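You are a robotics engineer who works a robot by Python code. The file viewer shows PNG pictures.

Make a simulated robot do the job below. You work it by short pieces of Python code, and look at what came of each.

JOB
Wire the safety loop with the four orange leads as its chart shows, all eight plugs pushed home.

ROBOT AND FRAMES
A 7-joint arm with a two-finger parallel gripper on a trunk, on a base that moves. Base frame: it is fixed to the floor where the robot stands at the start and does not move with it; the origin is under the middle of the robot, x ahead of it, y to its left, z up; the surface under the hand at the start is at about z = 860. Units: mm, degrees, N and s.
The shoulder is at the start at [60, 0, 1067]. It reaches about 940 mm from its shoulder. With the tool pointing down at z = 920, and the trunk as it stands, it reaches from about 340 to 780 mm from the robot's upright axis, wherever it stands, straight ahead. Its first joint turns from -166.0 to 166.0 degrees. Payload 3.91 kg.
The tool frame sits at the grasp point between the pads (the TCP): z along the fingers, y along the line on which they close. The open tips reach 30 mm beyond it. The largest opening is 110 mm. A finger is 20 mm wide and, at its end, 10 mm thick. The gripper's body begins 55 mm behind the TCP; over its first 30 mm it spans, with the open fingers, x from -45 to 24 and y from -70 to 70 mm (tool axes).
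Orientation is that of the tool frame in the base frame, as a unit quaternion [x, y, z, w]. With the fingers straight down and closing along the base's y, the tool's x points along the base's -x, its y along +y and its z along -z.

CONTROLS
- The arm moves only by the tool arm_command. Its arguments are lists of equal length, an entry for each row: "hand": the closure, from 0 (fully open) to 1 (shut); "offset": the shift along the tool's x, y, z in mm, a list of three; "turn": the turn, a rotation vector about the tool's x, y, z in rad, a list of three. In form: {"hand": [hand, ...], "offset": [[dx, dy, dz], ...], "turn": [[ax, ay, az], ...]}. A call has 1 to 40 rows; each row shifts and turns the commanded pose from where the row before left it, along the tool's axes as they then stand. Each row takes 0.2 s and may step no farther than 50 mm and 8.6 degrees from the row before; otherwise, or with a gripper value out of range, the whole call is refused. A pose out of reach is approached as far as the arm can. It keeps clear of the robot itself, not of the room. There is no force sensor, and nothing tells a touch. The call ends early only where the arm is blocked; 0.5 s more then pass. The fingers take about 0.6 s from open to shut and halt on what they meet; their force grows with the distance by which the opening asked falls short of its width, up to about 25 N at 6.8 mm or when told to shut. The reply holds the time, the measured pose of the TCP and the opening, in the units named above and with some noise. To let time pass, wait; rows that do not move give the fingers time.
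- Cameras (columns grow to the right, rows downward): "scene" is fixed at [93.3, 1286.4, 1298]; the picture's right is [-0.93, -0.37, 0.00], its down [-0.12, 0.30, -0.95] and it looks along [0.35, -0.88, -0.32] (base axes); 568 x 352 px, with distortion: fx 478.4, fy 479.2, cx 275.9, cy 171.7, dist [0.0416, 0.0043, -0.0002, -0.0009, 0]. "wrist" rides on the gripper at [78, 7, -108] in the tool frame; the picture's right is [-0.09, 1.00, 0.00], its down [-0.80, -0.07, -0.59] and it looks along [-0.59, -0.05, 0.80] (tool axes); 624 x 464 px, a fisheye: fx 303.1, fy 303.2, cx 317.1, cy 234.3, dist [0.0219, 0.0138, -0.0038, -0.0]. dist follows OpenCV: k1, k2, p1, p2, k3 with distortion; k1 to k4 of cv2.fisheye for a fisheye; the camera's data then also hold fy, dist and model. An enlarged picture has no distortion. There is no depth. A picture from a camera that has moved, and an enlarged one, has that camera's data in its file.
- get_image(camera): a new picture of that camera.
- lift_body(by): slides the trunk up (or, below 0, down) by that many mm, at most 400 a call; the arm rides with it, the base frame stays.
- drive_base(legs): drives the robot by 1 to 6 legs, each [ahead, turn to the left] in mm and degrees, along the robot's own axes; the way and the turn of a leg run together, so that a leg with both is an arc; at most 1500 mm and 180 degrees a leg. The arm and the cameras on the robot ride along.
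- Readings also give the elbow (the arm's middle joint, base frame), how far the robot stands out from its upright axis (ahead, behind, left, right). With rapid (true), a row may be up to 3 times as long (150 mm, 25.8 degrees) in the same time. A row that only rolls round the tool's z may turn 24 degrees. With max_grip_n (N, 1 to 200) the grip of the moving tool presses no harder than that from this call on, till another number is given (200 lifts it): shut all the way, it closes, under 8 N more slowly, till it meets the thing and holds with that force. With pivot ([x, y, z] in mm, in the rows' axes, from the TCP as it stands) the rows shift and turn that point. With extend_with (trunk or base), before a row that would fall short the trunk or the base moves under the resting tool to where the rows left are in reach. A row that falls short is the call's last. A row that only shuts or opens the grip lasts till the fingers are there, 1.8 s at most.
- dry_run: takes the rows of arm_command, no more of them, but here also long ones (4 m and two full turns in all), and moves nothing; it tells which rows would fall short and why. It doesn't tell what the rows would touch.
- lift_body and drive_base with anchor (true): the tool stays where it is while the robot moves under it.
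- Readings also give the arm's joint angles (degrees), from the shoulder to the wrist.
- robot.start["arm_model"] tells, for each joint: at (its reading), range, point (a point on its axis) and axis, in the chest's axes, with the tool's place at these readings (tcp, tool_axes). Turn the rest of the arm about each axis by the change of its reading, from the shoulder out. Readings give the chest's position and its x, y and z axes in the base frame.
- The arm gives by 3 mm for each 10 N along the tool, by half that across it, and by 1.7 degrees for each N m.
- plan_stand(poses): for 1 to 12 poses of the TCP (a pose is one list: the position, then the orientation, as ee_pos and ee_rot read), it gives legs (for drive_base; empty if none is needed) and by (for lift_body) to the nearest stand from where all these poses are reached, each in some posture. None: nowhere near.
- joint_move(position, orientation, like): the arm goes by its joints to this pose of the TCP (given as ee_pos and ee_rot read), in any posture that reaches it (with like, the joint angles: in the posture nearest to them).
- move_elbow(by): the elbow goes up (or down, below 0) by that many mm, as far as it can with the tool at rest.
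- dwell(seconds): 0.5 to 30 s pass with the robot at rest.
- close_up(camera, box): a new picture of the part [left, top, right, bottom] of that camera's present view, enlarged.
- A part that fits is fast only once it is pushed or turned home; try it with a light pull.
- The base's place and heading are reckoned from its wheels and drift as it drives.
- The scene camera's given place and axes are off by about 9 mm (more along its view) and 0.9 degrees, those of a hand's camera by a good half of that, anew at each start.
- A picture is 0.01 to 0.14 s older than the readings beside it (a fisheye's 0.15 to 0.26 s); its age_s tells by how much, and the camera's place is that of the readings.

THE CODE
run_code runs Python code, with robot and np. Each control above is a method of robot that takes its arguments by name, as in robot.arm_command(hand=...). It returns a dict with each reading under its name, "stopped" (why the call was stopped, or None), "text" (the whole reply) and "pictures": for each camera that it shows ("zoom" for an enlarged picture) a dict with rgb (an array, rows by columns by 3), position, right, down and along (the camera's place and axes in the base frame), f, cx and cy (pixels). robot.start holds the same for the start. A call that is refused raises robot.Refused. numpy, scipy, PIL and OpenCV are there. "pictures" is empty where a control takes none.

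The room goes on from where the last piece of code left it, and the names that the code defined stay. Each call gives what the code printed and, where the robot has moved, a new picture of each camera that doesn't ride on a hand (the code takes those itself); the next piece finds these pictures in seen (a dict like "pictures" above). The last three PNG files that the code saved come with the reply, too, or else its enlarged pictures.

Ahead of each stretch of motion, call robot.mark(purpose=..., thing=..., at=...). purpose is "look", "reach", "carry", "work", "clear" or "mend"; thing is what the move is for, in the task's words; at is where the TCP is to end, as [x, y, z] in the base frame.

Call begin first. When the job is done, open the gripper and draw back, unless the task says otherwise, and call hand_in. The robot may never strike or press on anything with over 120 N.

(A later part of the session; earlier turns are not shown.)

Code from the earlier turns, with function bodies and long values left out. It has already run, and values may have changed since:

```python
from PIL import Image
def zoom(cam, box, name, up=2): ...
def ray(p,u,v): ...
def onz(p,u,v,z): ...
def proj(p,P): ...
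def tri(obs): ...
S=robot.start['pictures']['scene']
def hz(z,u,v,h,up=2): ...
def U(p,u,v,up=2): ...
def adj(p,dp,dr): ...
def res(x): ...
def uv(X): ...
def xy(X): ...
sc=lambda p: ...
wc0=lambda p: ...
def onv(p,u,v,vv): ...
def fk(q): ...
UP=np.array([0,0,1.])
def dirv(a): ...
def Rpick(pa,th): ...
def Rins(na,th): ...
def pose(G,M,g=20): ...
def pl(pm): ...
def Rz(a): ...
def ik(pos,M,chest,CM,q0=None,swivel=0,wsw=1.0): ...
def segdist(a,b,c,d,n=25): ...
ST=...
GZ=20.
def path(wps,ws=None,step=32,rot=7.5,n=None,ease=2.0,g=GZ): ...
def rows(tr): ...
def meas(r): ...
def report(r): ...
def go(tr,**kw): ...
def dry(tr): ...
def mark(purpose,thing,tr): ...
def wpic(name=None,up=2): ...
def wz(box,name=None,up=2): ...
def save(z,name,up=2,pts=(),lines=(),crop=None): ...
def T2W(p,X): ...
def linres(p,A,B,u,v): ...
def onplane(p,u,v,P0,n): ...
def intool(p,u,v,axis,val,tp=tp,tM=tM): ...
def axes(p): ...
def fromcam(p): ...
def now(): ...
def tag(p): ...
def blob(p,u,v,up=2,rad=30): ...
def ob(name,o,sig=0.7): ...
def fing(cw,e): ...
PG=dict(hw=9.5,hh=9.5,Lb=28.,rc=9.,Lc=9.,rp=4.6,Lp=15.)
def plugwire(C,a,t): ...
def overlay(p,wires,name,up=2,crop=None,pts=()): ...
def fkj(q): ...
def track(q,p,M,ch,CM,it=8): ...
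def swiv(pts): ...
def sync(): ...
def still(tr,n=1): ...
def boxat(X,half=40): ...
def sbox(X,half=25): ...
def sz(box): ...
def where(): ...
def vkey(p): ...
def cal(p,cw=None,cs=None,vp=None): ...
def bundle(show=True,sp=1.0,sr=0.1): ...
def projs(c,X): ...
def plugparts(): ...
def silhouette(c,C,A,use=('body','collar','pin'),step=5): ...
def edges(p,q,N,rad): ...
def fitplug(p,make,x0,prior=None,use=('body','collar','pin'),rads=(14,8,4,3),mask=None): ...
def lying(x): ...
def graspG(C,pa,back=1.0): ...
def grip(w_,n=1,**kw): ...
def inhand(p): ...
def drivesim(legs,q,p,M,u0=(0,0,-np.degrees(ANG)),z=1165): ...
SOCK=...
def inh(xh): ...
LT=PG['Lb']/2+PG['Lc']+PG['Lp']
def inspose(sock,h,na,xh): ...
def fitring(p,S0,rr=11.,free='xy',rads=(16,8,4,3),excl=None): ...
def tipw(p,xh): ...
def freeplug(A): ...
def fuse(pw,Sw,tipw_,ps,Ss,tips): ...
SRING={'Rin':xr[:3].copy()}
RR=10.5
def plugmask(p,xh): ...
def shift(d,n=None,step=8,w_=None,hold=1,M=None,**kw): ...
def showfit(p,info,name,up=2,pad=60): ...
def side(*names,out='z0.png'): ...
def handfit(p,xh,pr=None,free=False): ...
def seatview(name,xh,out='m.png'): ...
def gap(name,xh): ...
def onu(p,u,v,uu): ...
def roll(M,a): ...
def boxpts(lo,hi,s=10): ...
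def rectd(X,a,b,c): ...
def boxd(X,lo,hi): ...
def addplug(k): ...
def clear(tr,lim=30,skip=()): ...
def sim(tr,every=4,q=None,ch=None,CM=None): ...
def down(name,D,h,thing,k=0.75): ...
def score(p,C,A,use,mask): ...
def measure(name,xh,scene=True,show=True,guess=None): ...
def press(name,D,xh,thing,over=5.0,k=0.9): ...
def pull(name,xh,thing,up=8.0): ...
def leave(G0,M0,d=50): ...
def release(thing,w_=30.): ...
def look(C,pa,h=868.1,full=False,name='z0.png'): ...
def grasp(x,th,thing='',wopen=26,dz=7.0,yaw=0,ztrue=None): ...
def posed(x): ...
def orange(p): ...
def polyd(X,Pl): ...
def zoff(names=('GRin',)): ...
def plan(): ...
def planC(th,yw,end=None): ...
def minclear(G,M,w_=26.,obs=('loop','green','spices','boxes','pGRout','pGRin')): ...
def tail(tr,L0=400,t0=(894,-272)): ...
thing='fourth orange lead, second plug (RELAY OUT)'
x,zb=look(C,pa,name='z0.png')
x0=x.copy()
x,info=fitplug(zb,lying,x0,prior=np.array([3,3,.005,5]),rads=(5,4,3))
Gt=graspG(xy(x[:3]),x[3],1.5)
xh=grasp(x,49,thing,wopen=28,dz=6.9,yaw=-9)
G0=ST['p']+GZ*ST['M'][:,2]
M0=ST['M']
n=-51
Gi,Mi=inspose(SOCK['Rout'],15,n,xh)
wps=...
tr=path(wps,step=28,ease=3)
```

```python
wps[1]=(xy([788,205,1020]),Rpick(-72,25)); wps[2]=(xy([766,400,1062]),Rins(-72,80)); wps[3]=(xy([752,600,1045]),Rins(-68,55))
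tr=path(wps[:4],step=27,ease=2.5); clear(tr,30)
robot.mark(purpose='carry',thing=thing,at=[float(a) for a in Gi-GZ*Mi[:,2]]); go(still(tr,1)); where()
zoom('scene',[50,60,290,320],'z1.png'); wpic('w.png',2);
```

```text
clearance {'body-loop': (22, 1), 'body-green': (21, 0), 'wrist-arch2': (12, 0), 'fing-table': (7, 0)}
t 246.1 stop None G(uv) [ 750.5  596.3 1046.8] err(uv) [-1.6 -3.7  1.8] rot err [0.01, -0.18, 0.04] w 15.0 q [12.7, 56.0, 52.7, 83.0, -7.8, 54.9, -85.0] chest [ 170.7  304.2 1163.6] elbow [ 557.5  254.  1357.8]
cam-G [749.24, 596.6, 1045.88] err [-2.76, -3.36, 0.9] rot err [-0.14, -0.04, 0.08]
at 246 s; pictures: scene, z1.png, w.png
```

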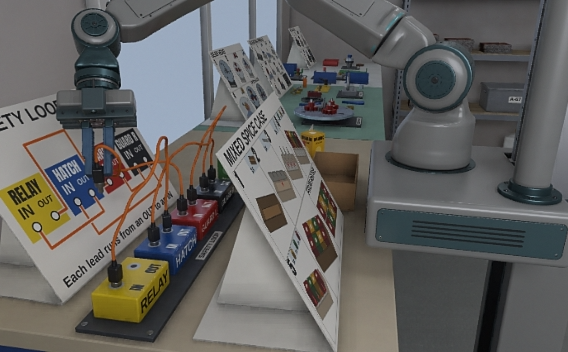

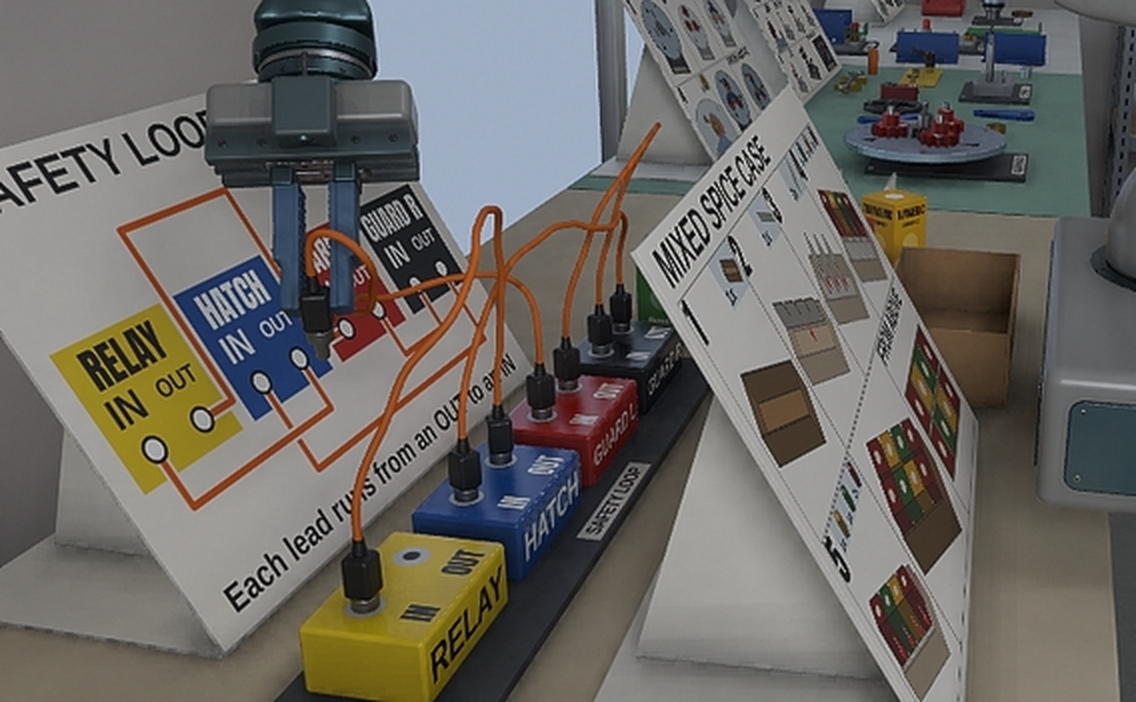

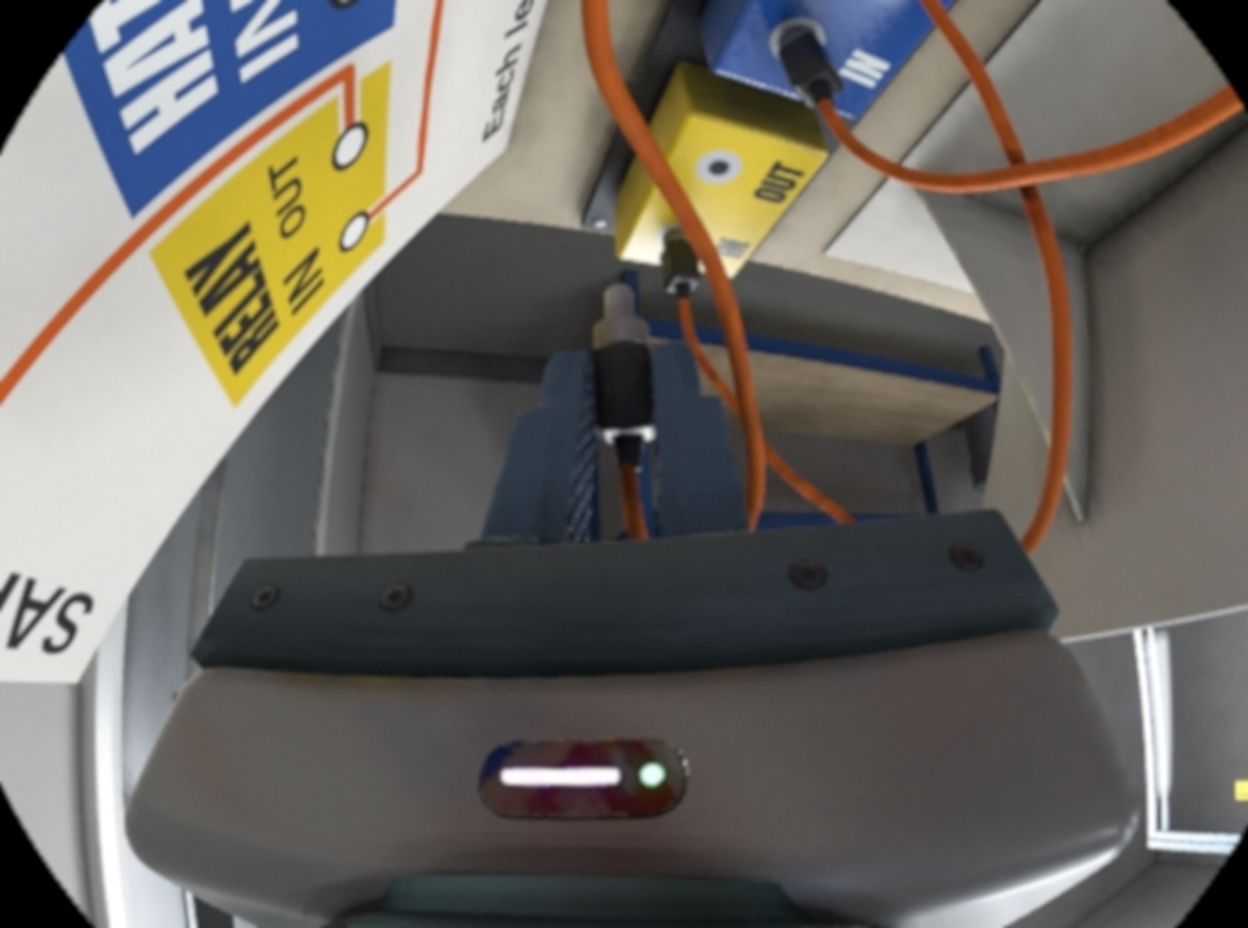

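```python
sync(); wps2=[(Gi+xy([40,4,46]),Rins(n-9,51)),(Gi+xy([16,3,13]),Rins(n-3,49)),(Gi,Mi)]
tr=path(wps2,step=18); print(len(tr)); clear(tr,30)
mark('carry',thing,tr); go(still(tr,2)); where()
wpic('w.png',2); zoom('scene',[50,60,290,320],'z1.png')
D,xh,A=measure('Rout',xh,guess=np.zeros(3));
```

```text
9
clearance {'body-arch1': (-1, 8), 'body-arch2': (0, 8), 'flange-arch1': (22, 8), 'fing-pRin': (25, 8), 'fing-pHin': (30, 8), 'fing-arch2': (28, 8)}
t 248.7 stop None G(uv) [690.5 626.5 957.8] err(uv) [0.8 0.1 0.7] rot err [0.07, 0.06, 0.04] w 15.0 q [10.5, 68.5, 55.1, 84.1, -12.4, 56.0, -97.7] chest [ 172.2  303.1 1163.6] elbow [ 590.3  261.1 1282.6]
cam-G [689.69, 626.53, 957.8] err [0.02, 0.05, 0.67] rot err [0.15, 0.19, 0.1]
hand [-3.13, 0.06, 27.51, 48.68, 0.01, 0.0] axis [-0.2, 0.2] D wrist [-1.01, -2.13, 15.37] by size [-0.65, -2.63, 15.78] rms 0.50 0.23
fused [-1.78, -1.02, 14.54] t0 -1.5 t -1.0 res 0.8 rms 0.47
at 249 s; pictures: scene, w.png, z1.png, m.png
```

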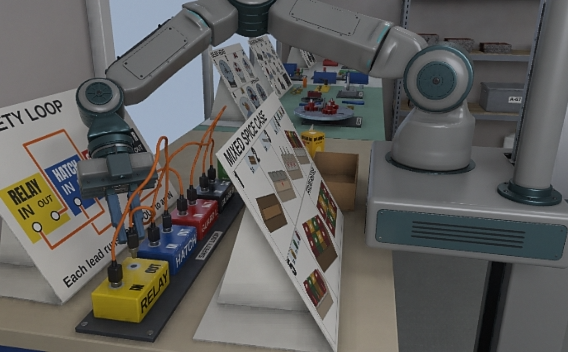

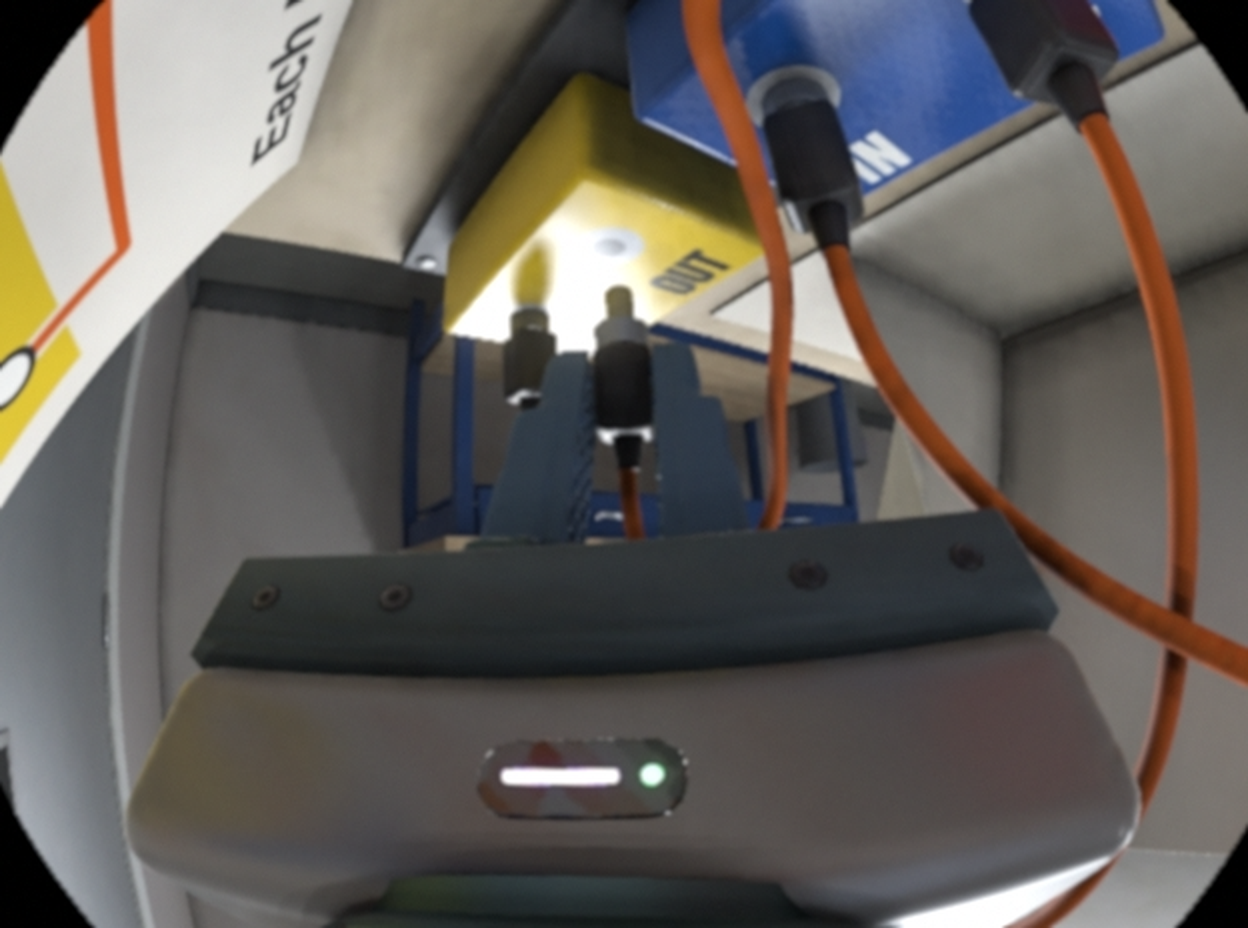

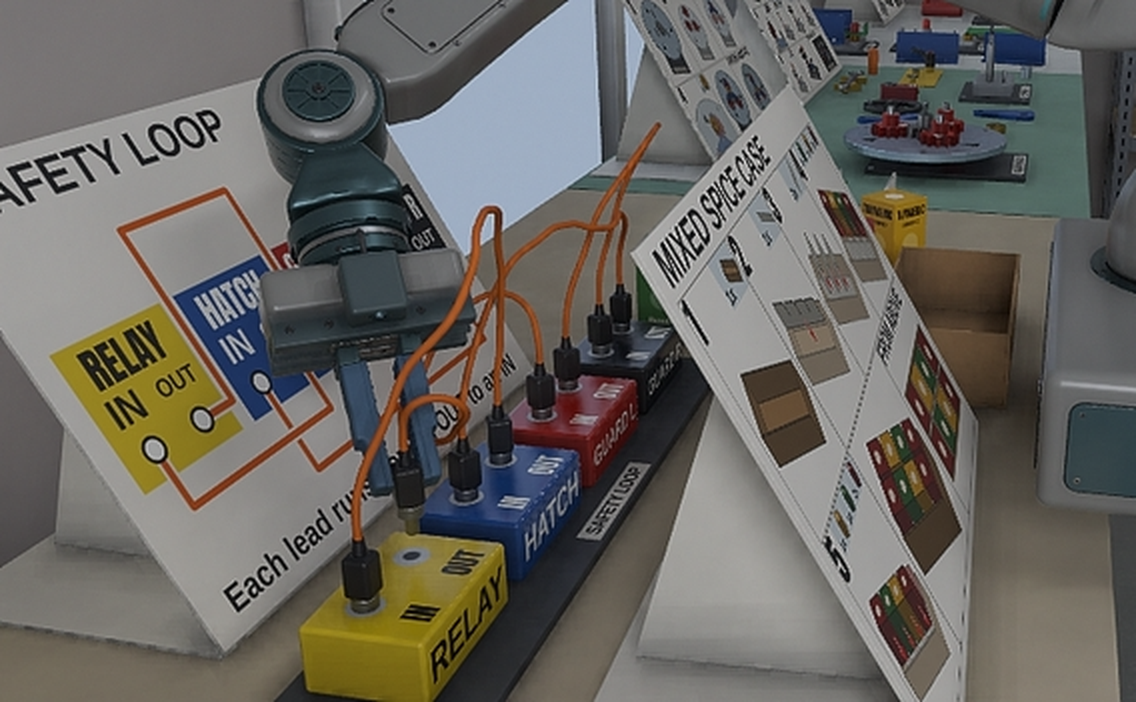

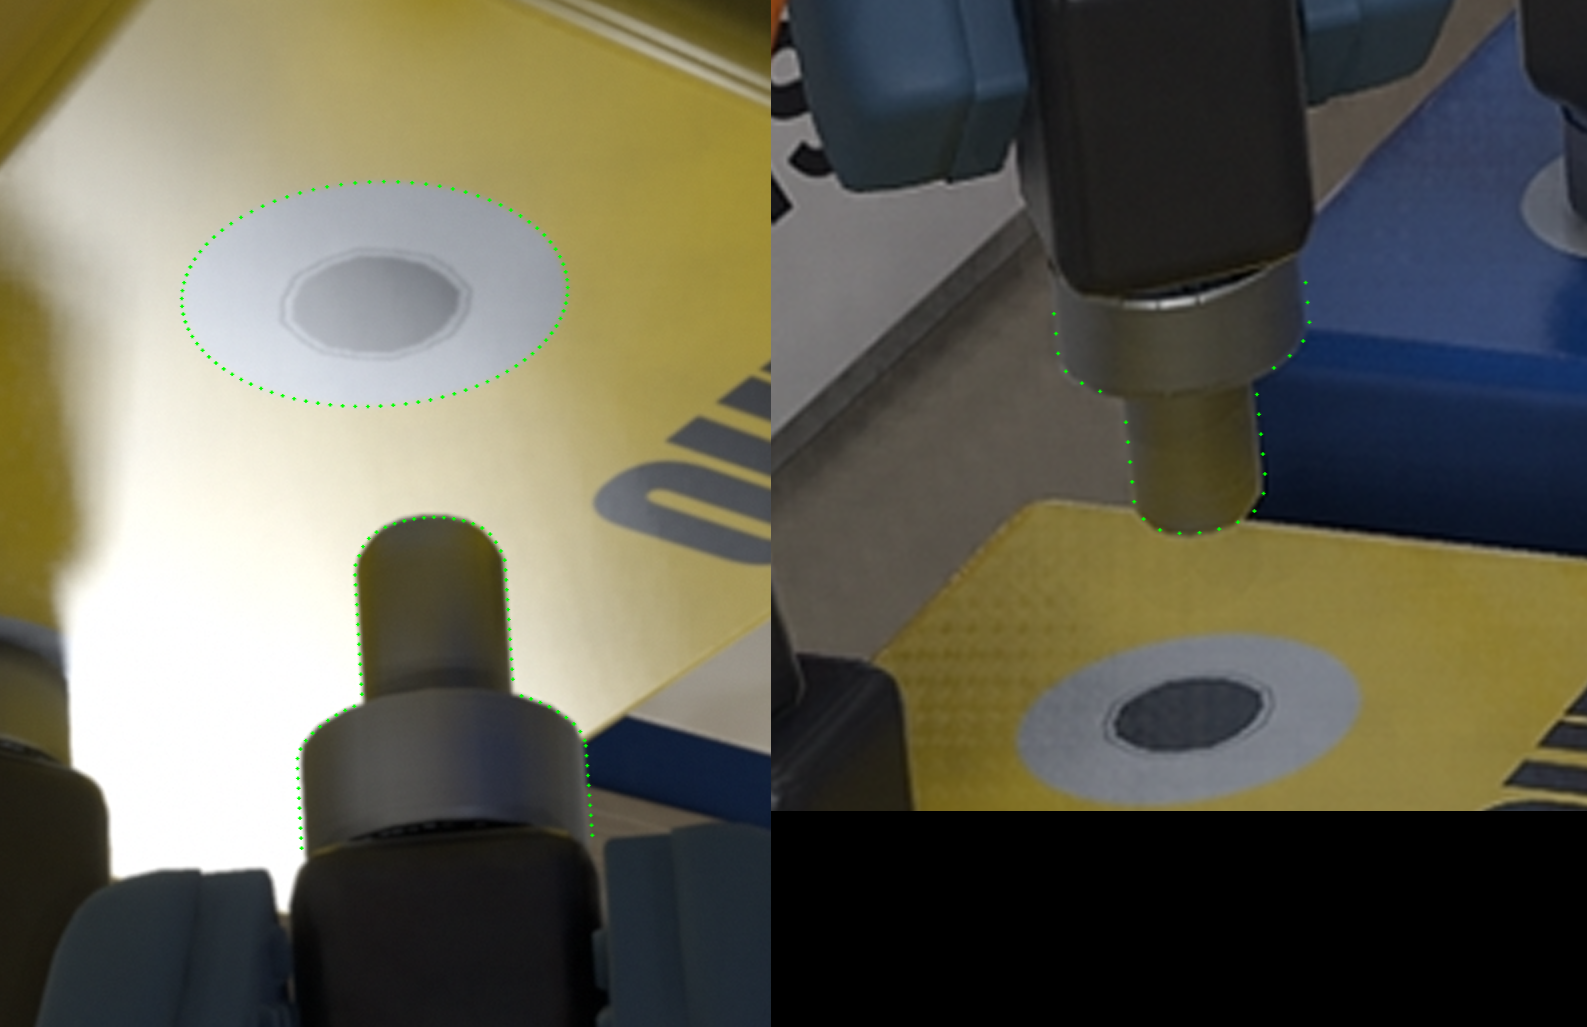

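```python
down('Rout',D,2.8,thing,k=.9)
D,xh,A=measure('Rout',xh)
```

```text
t 250.5 stop None G(uv) [693.1 628.8 947.9] err(uv) [1.7 1.3 1.9] rot err [-0.08, -0.13, -0.05] w 15.0 q [10.0, 69.6, 54.6, 83.5, -12.7, 55.6, -98.1] chest [ 172.2  302.9 1163.6] elbow [ 594.9  265.7 1276.2]
cam-G [692.7, 628.79, 947.04] err [1.39, 1.32, 0.98] rot err [0.04, -0.04, -0.04]
hand [-3.12, 0.02, 27.52, 48.68, -0.02, 0.0] axis [-0.2, 0.2] D wrist [1.1, -1.71, 4.59] by size [0.6, -1.07, 4.1] rms 0.53 0.23
fused [-0.15, 0.04, 3.38] t0 -2.5 t -1.5 res 1.2 rms 0.42
at 251 s; pictures: scene, m.png
```

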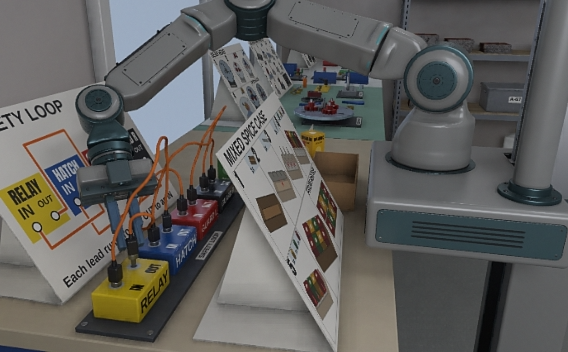

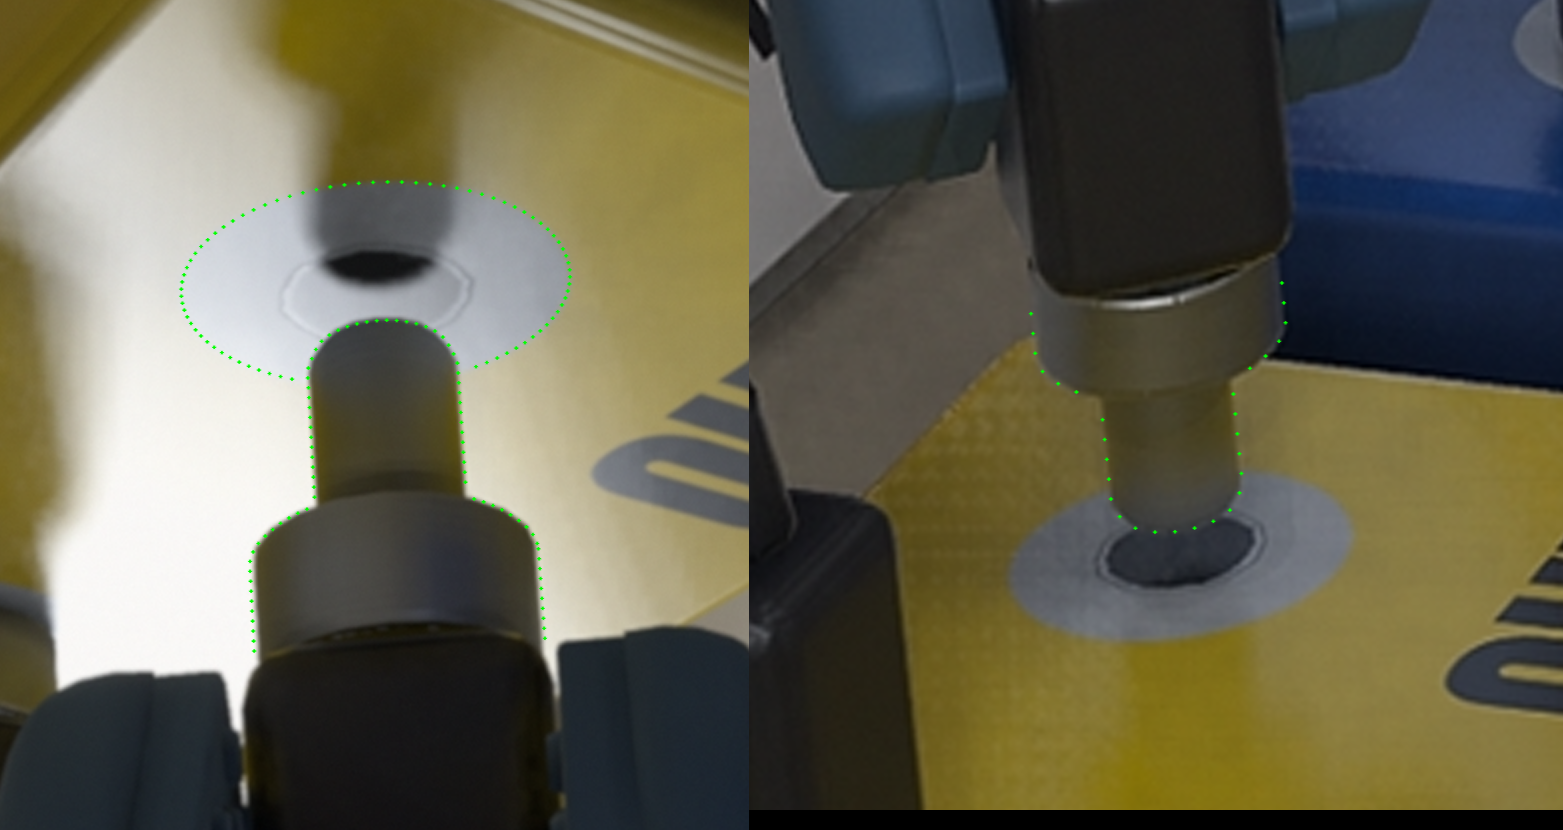

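```python
r_=press('Rout',D,xh,thing,over=6.0,k=.8)
```

```text
t 252.4 stop None G(uv) [693.1 626.7 931.5] err(uv) [ 0.3 -2.1  5.6] rot err [0.27, 0.27, 0.04] w 15.0 q [9.7, 71.6, 54.0, 82.6, -13.1, 55.1, -99.1] chest [ 169.9  302.4 1164.9] elbow [ 598.   262.2 1261.6]
cam-G [692.19, 627.18, 930.79] err [-0.57, -1.65, 4.82] rot err [0.33, 0.19, 0.05]
at 252 s; pictures: scene, m.png
```

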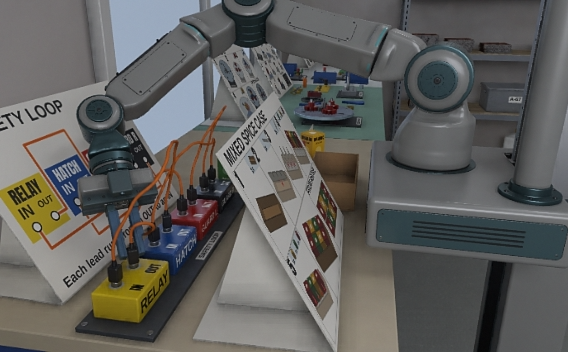

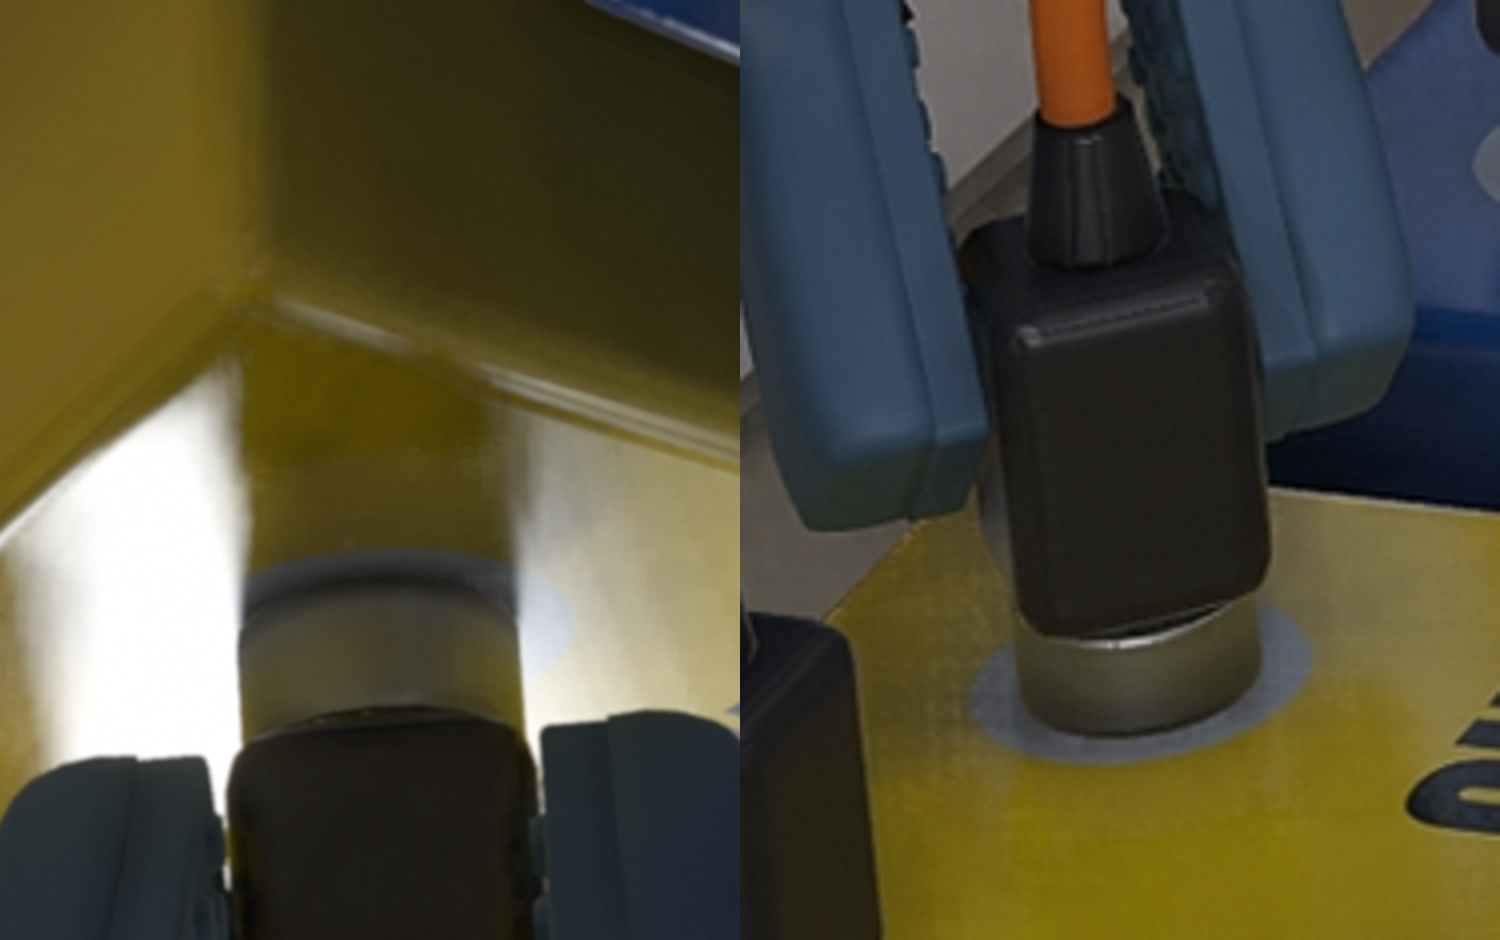

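```python
r_=pull('Rout',xh,thing,7.4); addplug('Rout'); zoom('scene',[70,130,220,300],'z1.png');
```

```text
t 253.5 stop None G(uv) [693.  626.9 931.7] err(uv) [ 0.2 -1.8 -1.5] rot err [-0.14, 0.09, 0.01] w 15.0 q [9.6, 71.1, 53.8, 83.0, -13.3, 54.9, -98.7] chest [ 172.2  301.5 1164.4] elbow [ 599.6  265.8 1263.1]
cam-G [692.77, 628.73, 930.53] err [-0.07, 0.03, -2.7] rot err [-0.19, -0.08, 0.01]
at 254 s; pictures: scene, m.png, z1.png
```

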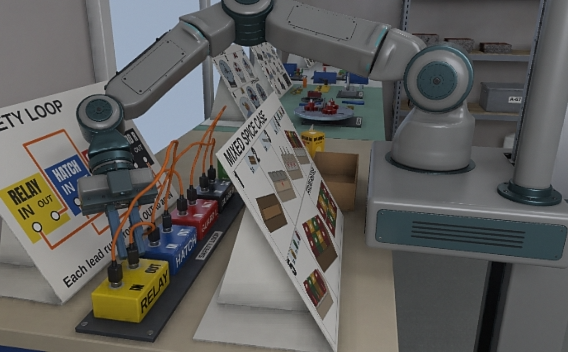

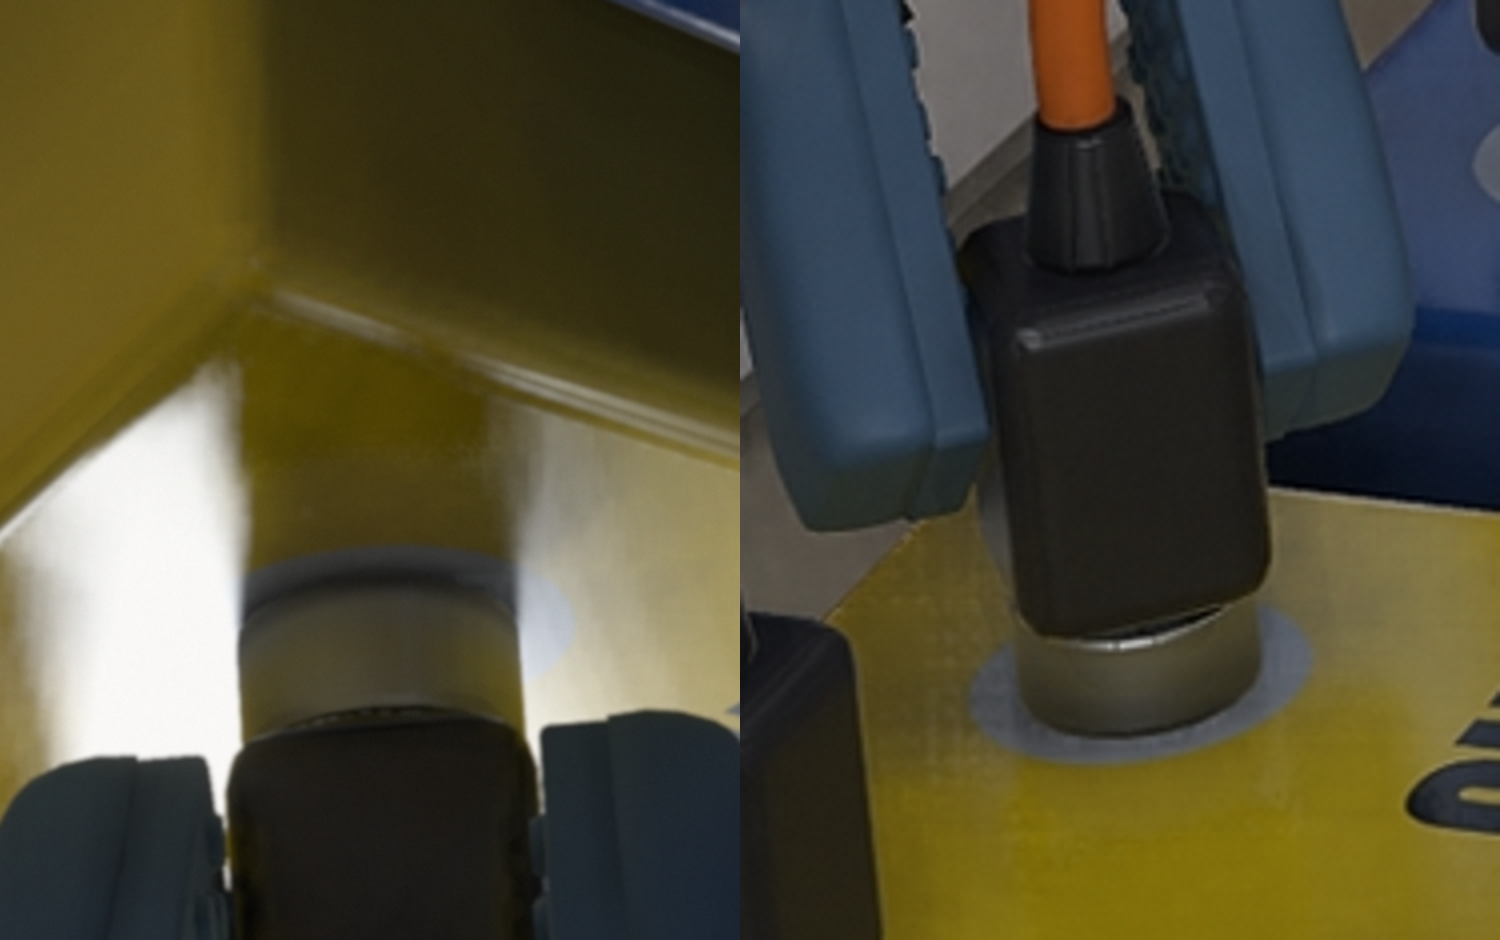

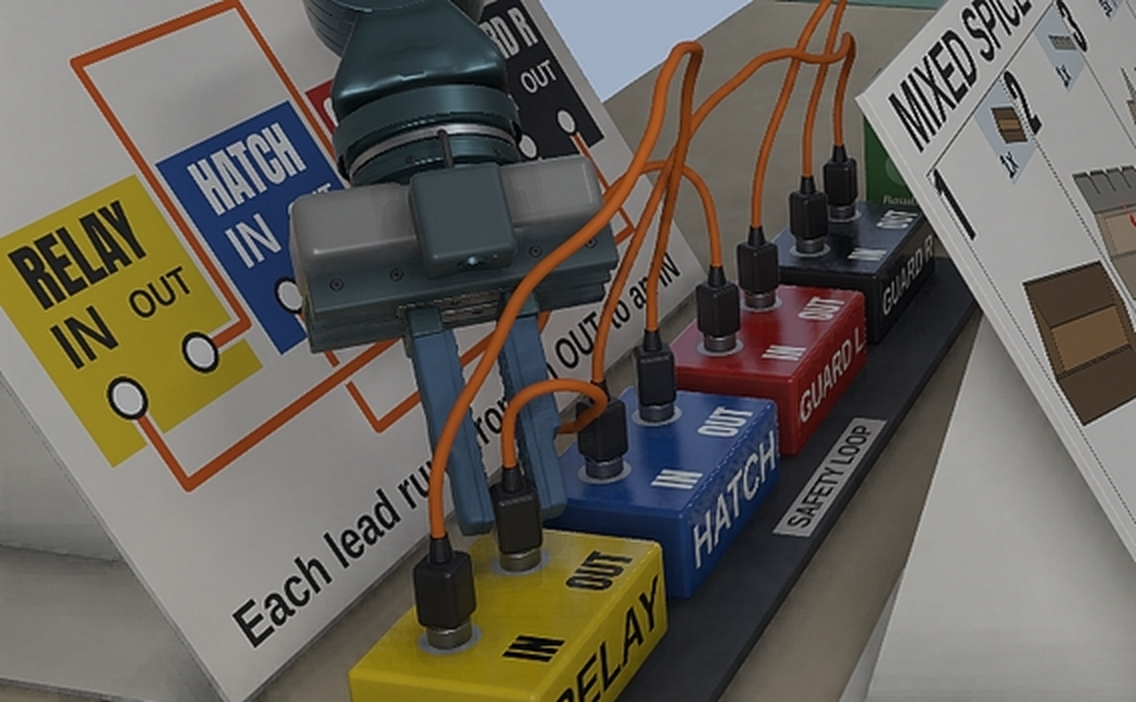

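```python
print(PG,LT,RR)
def gaps(names=tuple(SOCK),out='g.png'):
    tiles=[]
    for k in names:
        q=proj(cal(S),SRING[k]+UP*3); h=13
        ps=sz([float(q[0]-h*1.6),float(q[1]-h),float(q[0]+h*1.6),float(q[1]+h)]); c=cal(ps)
        o=c['position']; d=o-SRING[k]; a0=np.arctan2(d[1],d[0]); an=a0+np.radians(np.linspace(-55,55,23))
        def arc(r,z): return SRING[k]+np.c_[r*np.cos(an),r*np.sin(an),np.full(len(an),z)]
        def off(r,z,rad):
            q_=projs(c,arc(r,z)); N=projs(c,arc(r+.1,z))-q_; N/=np.linalg.norm(N,axis=1)[:,None]
            E,g=edges(ps,q_,N,rad); pxz=((projs(c,arc(r,z+1))-q_)*N).sum(1)
            return float(np.median(((E-q_)*N).sum(1)/pxz)),q_
        zr,q1=off(RR,0,3); zc,q2=off(7.5,zr+.2,3.0)
        print(k,'ring %.2f collar above ring %.2f'%(zr,zc+.2))
        im=Image.fromarray(ps['rgb']); w_,h_=im.size; tiles.append(im.crop((w_//2-150,h_//2-130,w_//2+150,h_//2+130)))
    W=Image.new('RGB',(300*4,260*2))
    for i,t in enumerate(tiles): W.paste(t,(300*(i%4),260*(i//4)))
    W.resize((1800,780),Image.LANCZOS).save(out)
gaps()
```

```text
{'hw': 8.0, 'hh': 8.0, 'Lb': np.float64(23.029880219909035), 'rc': 7.55, 'Lc': np.float64(7.796313237183834), 'rp': 3.98, 'Lp': np.float64(11.778599970849113), 'rb': np.float64(2.5174179817674283), 'rtip': 1.2519} 31.089853317987462 10.5
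GRout ring 0.00 collar above ring 0.15
GRin ring -0.21 collar above ring -0.12
GLout ring -0.13 collar above ring 0.10
GLin ring -0.12 collar above ring 0.09
Hout ring -0.11 collar above ring 0.03
Hin ring -0.16 collar above ring 0.01
Rout ring -0.10 collar above ring -0.02
Rin ring -0.08 collar above ring -0.06
at 254 s; pictures: g.png
```

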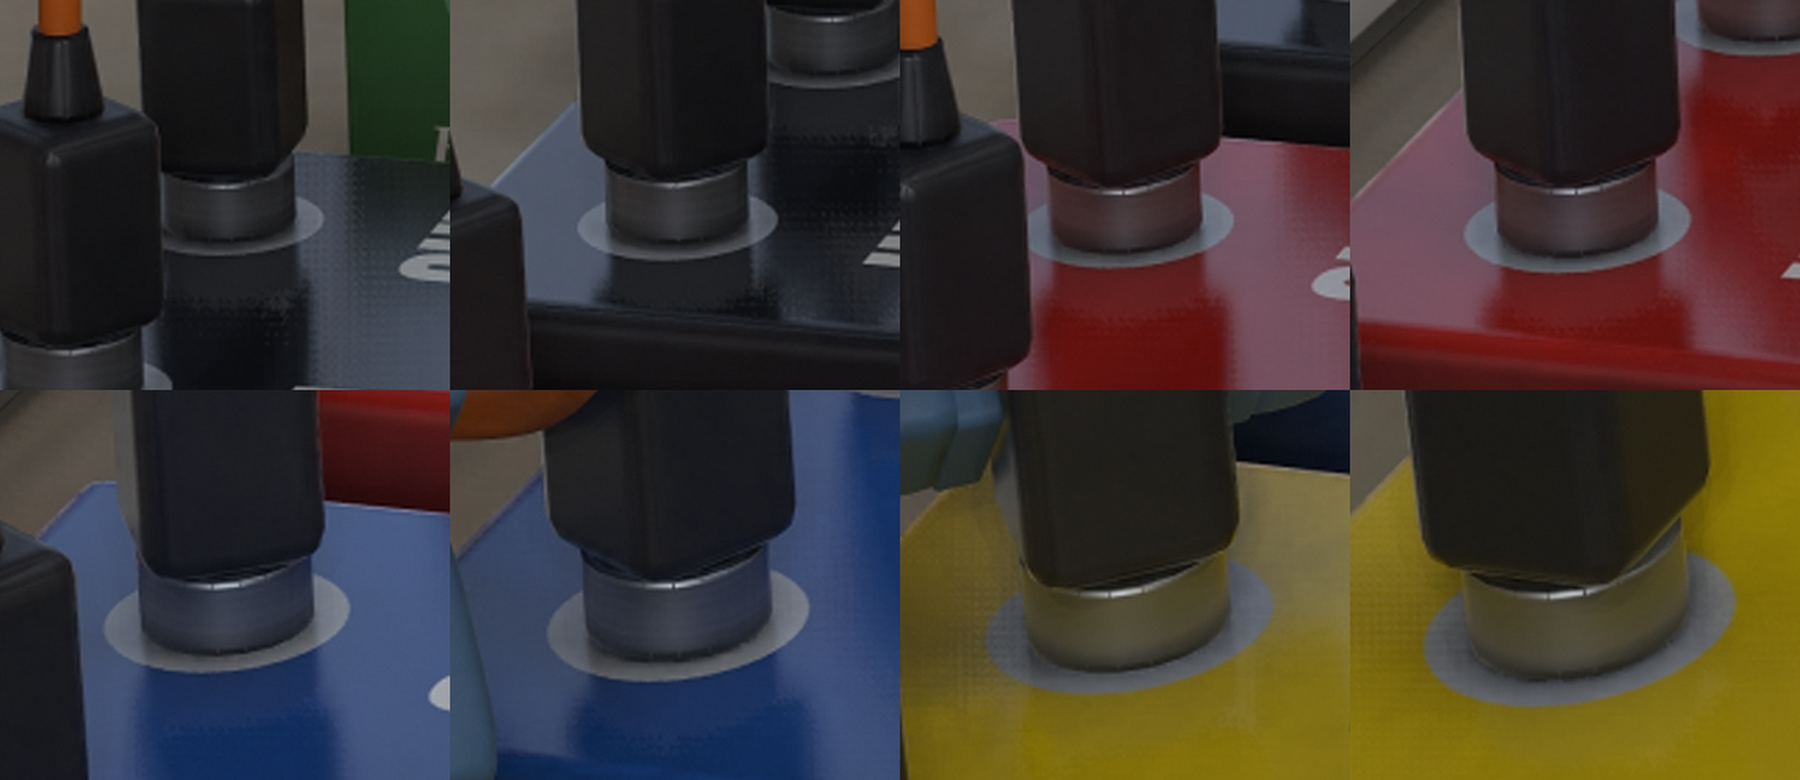

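```python
sync(); G0=ST['p']+GZ*ST['M'][:,2]; M0=ST['M']
wps=[(G0+26*dirv(n)+UP*36,M0),(xy([738,585,1030]),Rins(n-5,52)),(xy([752,545,1130]),Rins(n-10,62)),(xy([730,480,1220]),Rins(n-15,72))]
tr=path(wps,step=24,ease=2.5); tr=[(p_,M_,float(np.interp(uv(p_+GZ*M_[:,2])[2],[1080,1200],[27,100]))) for p_,M_,_ in tr]
print(len(tr)); sim(tr,4); clear(tr,30); dry(tr)
release(thing,27.)
k=6
mark('clear',thing,tr); go(tr); where()
zoom('scene',[50,60,290,320],'z1.png'); gaps(); wpic('w.png',2);
```

```text
17
0 G [695. 626. 935.] q [ 10.  71.  54.  83. -13.  55. -99.] e 0.0 d 598 sw 50 elb [ 598.  264. 1268.] wr [ 789.  510. 1104.]
4 G [ 729.  594. 1005.] q [ 13.  65.  56.  80. -11.  62. -97.] e 0.0 d 608 sw 48 elb [ 582.  247. 1308.] wr [ 814.  478. 1178.]
8 G [ 751.  563. 1089.] q [ 15.  54.  56.  79. -11.  67. -90.] e 0.0 d 612 sw 43 elb [ 549.  244. 1371.] wr [ 812.  459. 1279.]
12 G [ 747.  522. 1168.] q [ 18.  43.  56.  79. -11.  73. -85.] e 0.0 d 611 sw 37 elb [ 502.  243. 1428.] wr [ 788.  441. 1374.]
16 G [ 730.  480. 1220.] q [ 23.  34.  57.  82. -10.  77. -84.] e 0.0 d 602 sw 32 elb [ 457.  237. 1467.] wr [ 758.  416. 1434.]
limit margin [141.  47.  90.  64. 151.  38.  73.] max e 0.0 max step 3.0 arm axis to {'upper-spice': (126, 0), 'fore-loop': (107, 0), 'fore-spice': (148, 0)}
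clearance {'body-arch1': (3, 0), 'body-pHin': (26, 0), 'body-arch2': (2, 0), 'cam-loop': (18, 0), 'flange-arch1': (27, 0), 'fing-boxes': (13, 0), 'fing-pRin': (23, 0), 'fing-pHin': (14, 0), 'fing-arch2': (22, 1), 'fing-pRout': (0, 0)}
17 rows: every row is in reach
t 254.1 stop None G(uv) [694.4 628.1 931.8] err(uv) [ 1.7 -0.6  1.3] rot err [0.07, 0.11, 0.14] w 27.2 q [9.5, 71.0, 53.8, 82.9, -13.3, 55.0, -98.7] chest [ 172.1  301.4 1164.6] elbow [ 599.6  265.8 1263.1]
t 258.0 stop None G(uv) [ 730.1  478.  1222.3] err(uv) [ 0.2 -2.2  2.3] rot err [0.33, 0.31, 0.04] w 99.6 q [22.6, 34.1, 55.7, 81.0, -9.5, 77.3, -85.0] chest [ 171.9  301.4 1164.5] elbow [ 456.1  238.2 1466.3]
cam-G [731.65, 477.64, 1219.1] err [1.73, -2.49, -0.95] rot err [0.38, 0.26, -0.11]
GRout ring 0.00 collar above ring 0.15
GRin ring -0.19 collar above ring -0.05
GLout ring -0.13 collar above ring 0.09
GLin ring -0.12 collar above ring 0.10
Hout ring -0.12 collar above ring 0.03
Hin ring -0.13 collar above ring -0.03
Rout ring -0.10 collar above ring -0.04
Rin ring -0.08 collar above ring -0.05
at 258 s; pictures: scene, z1.png, g.png, w.png
```

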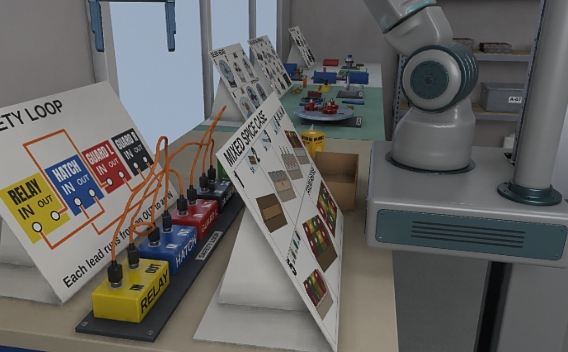

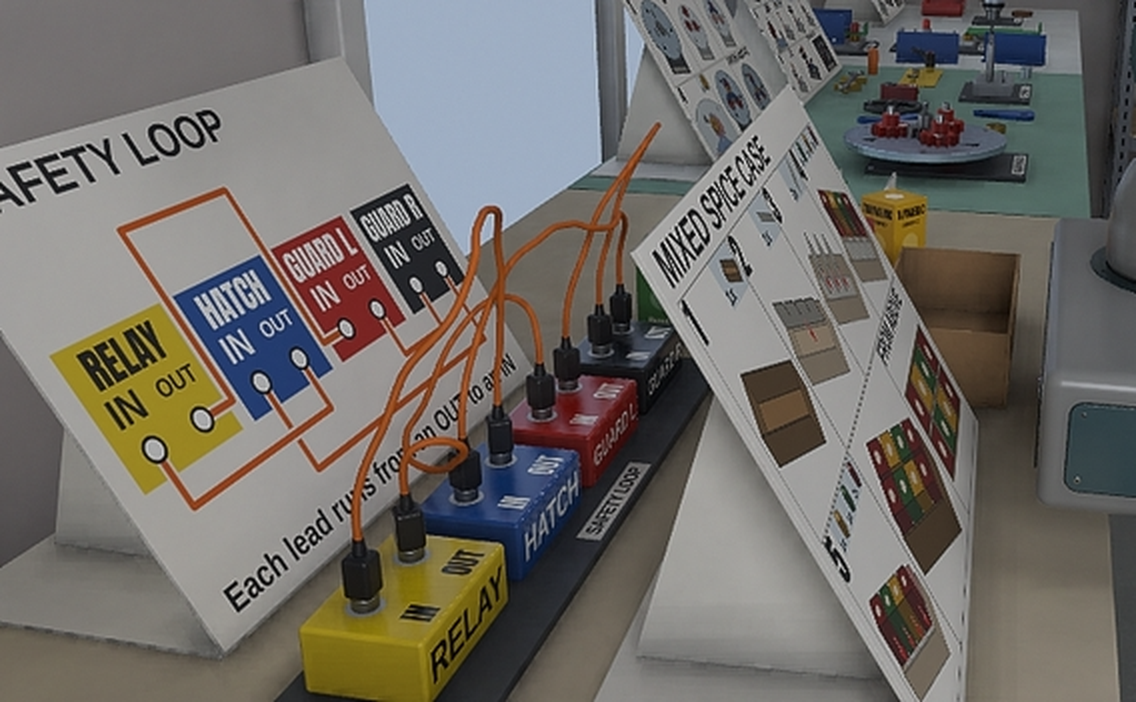

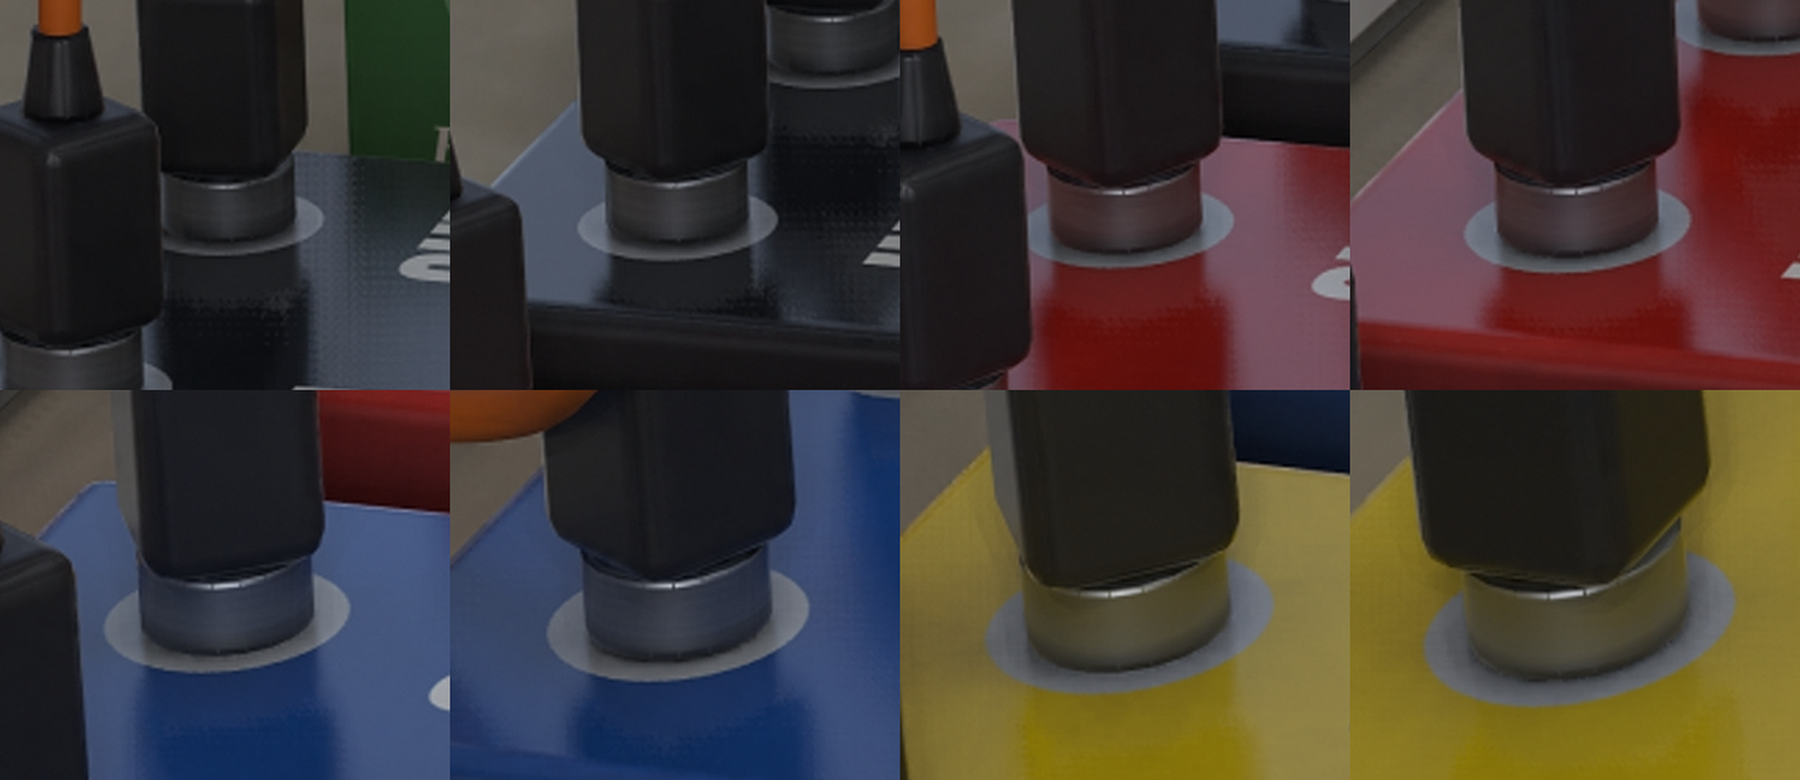

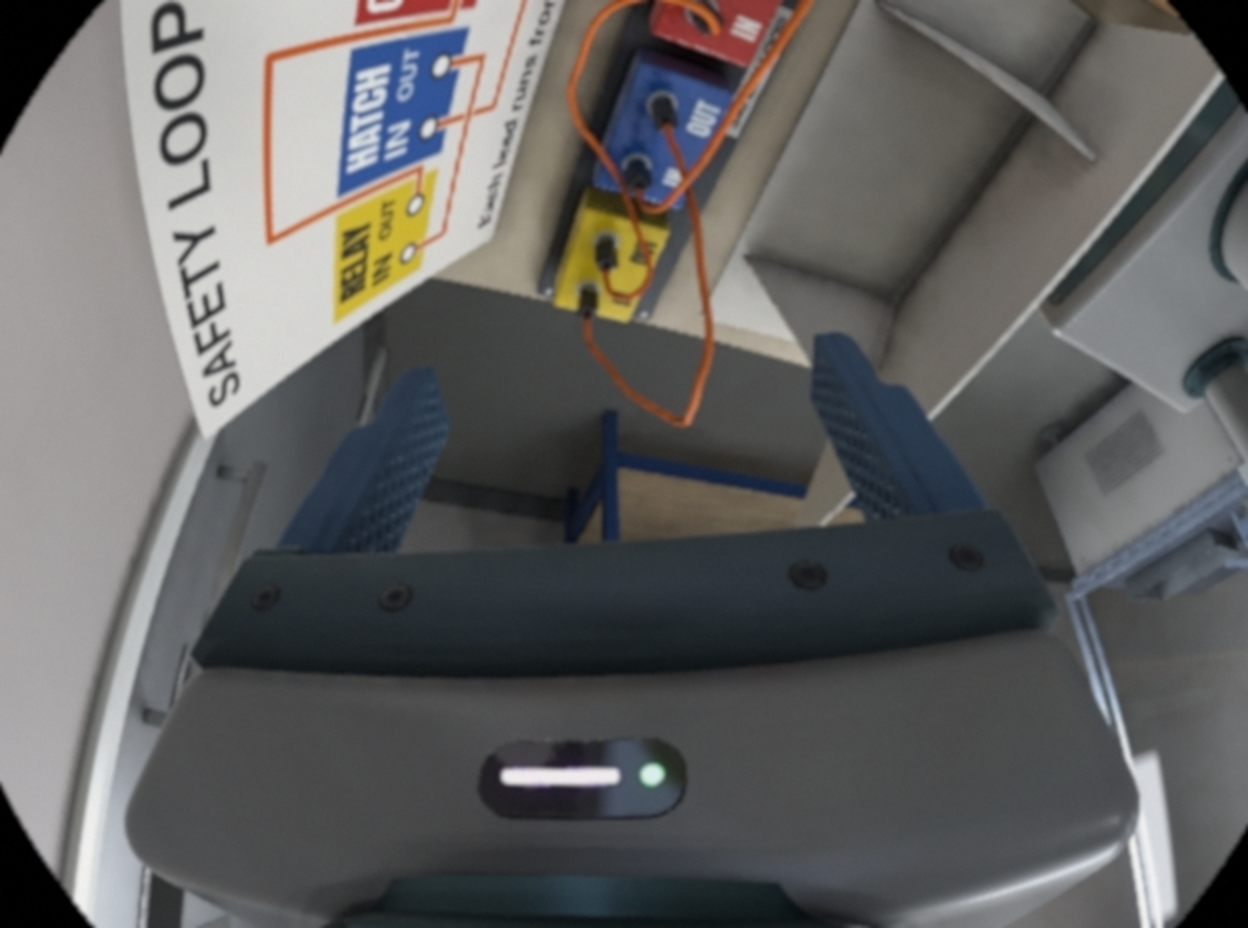

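```python
zoom('scene',[0,115,185,265],'z1.png')
a=robot.start['pictures']['scene']['rgb']; b=robot.get_image(camera='scene')['pictures']['scene']['rgb']
W=Image.new('RGB',(1136,1408)); W.paste(Image.fromarray(a).resize((1136,704),Image.LANCZOS),(0,0)); W.paste(Image.fromarray(b).resize((1136,704),Image.LANCZOS),(0,704)); W.save('cmp.png')
```

```text
at 258 s; pictures: z1.png, cmp.png
```

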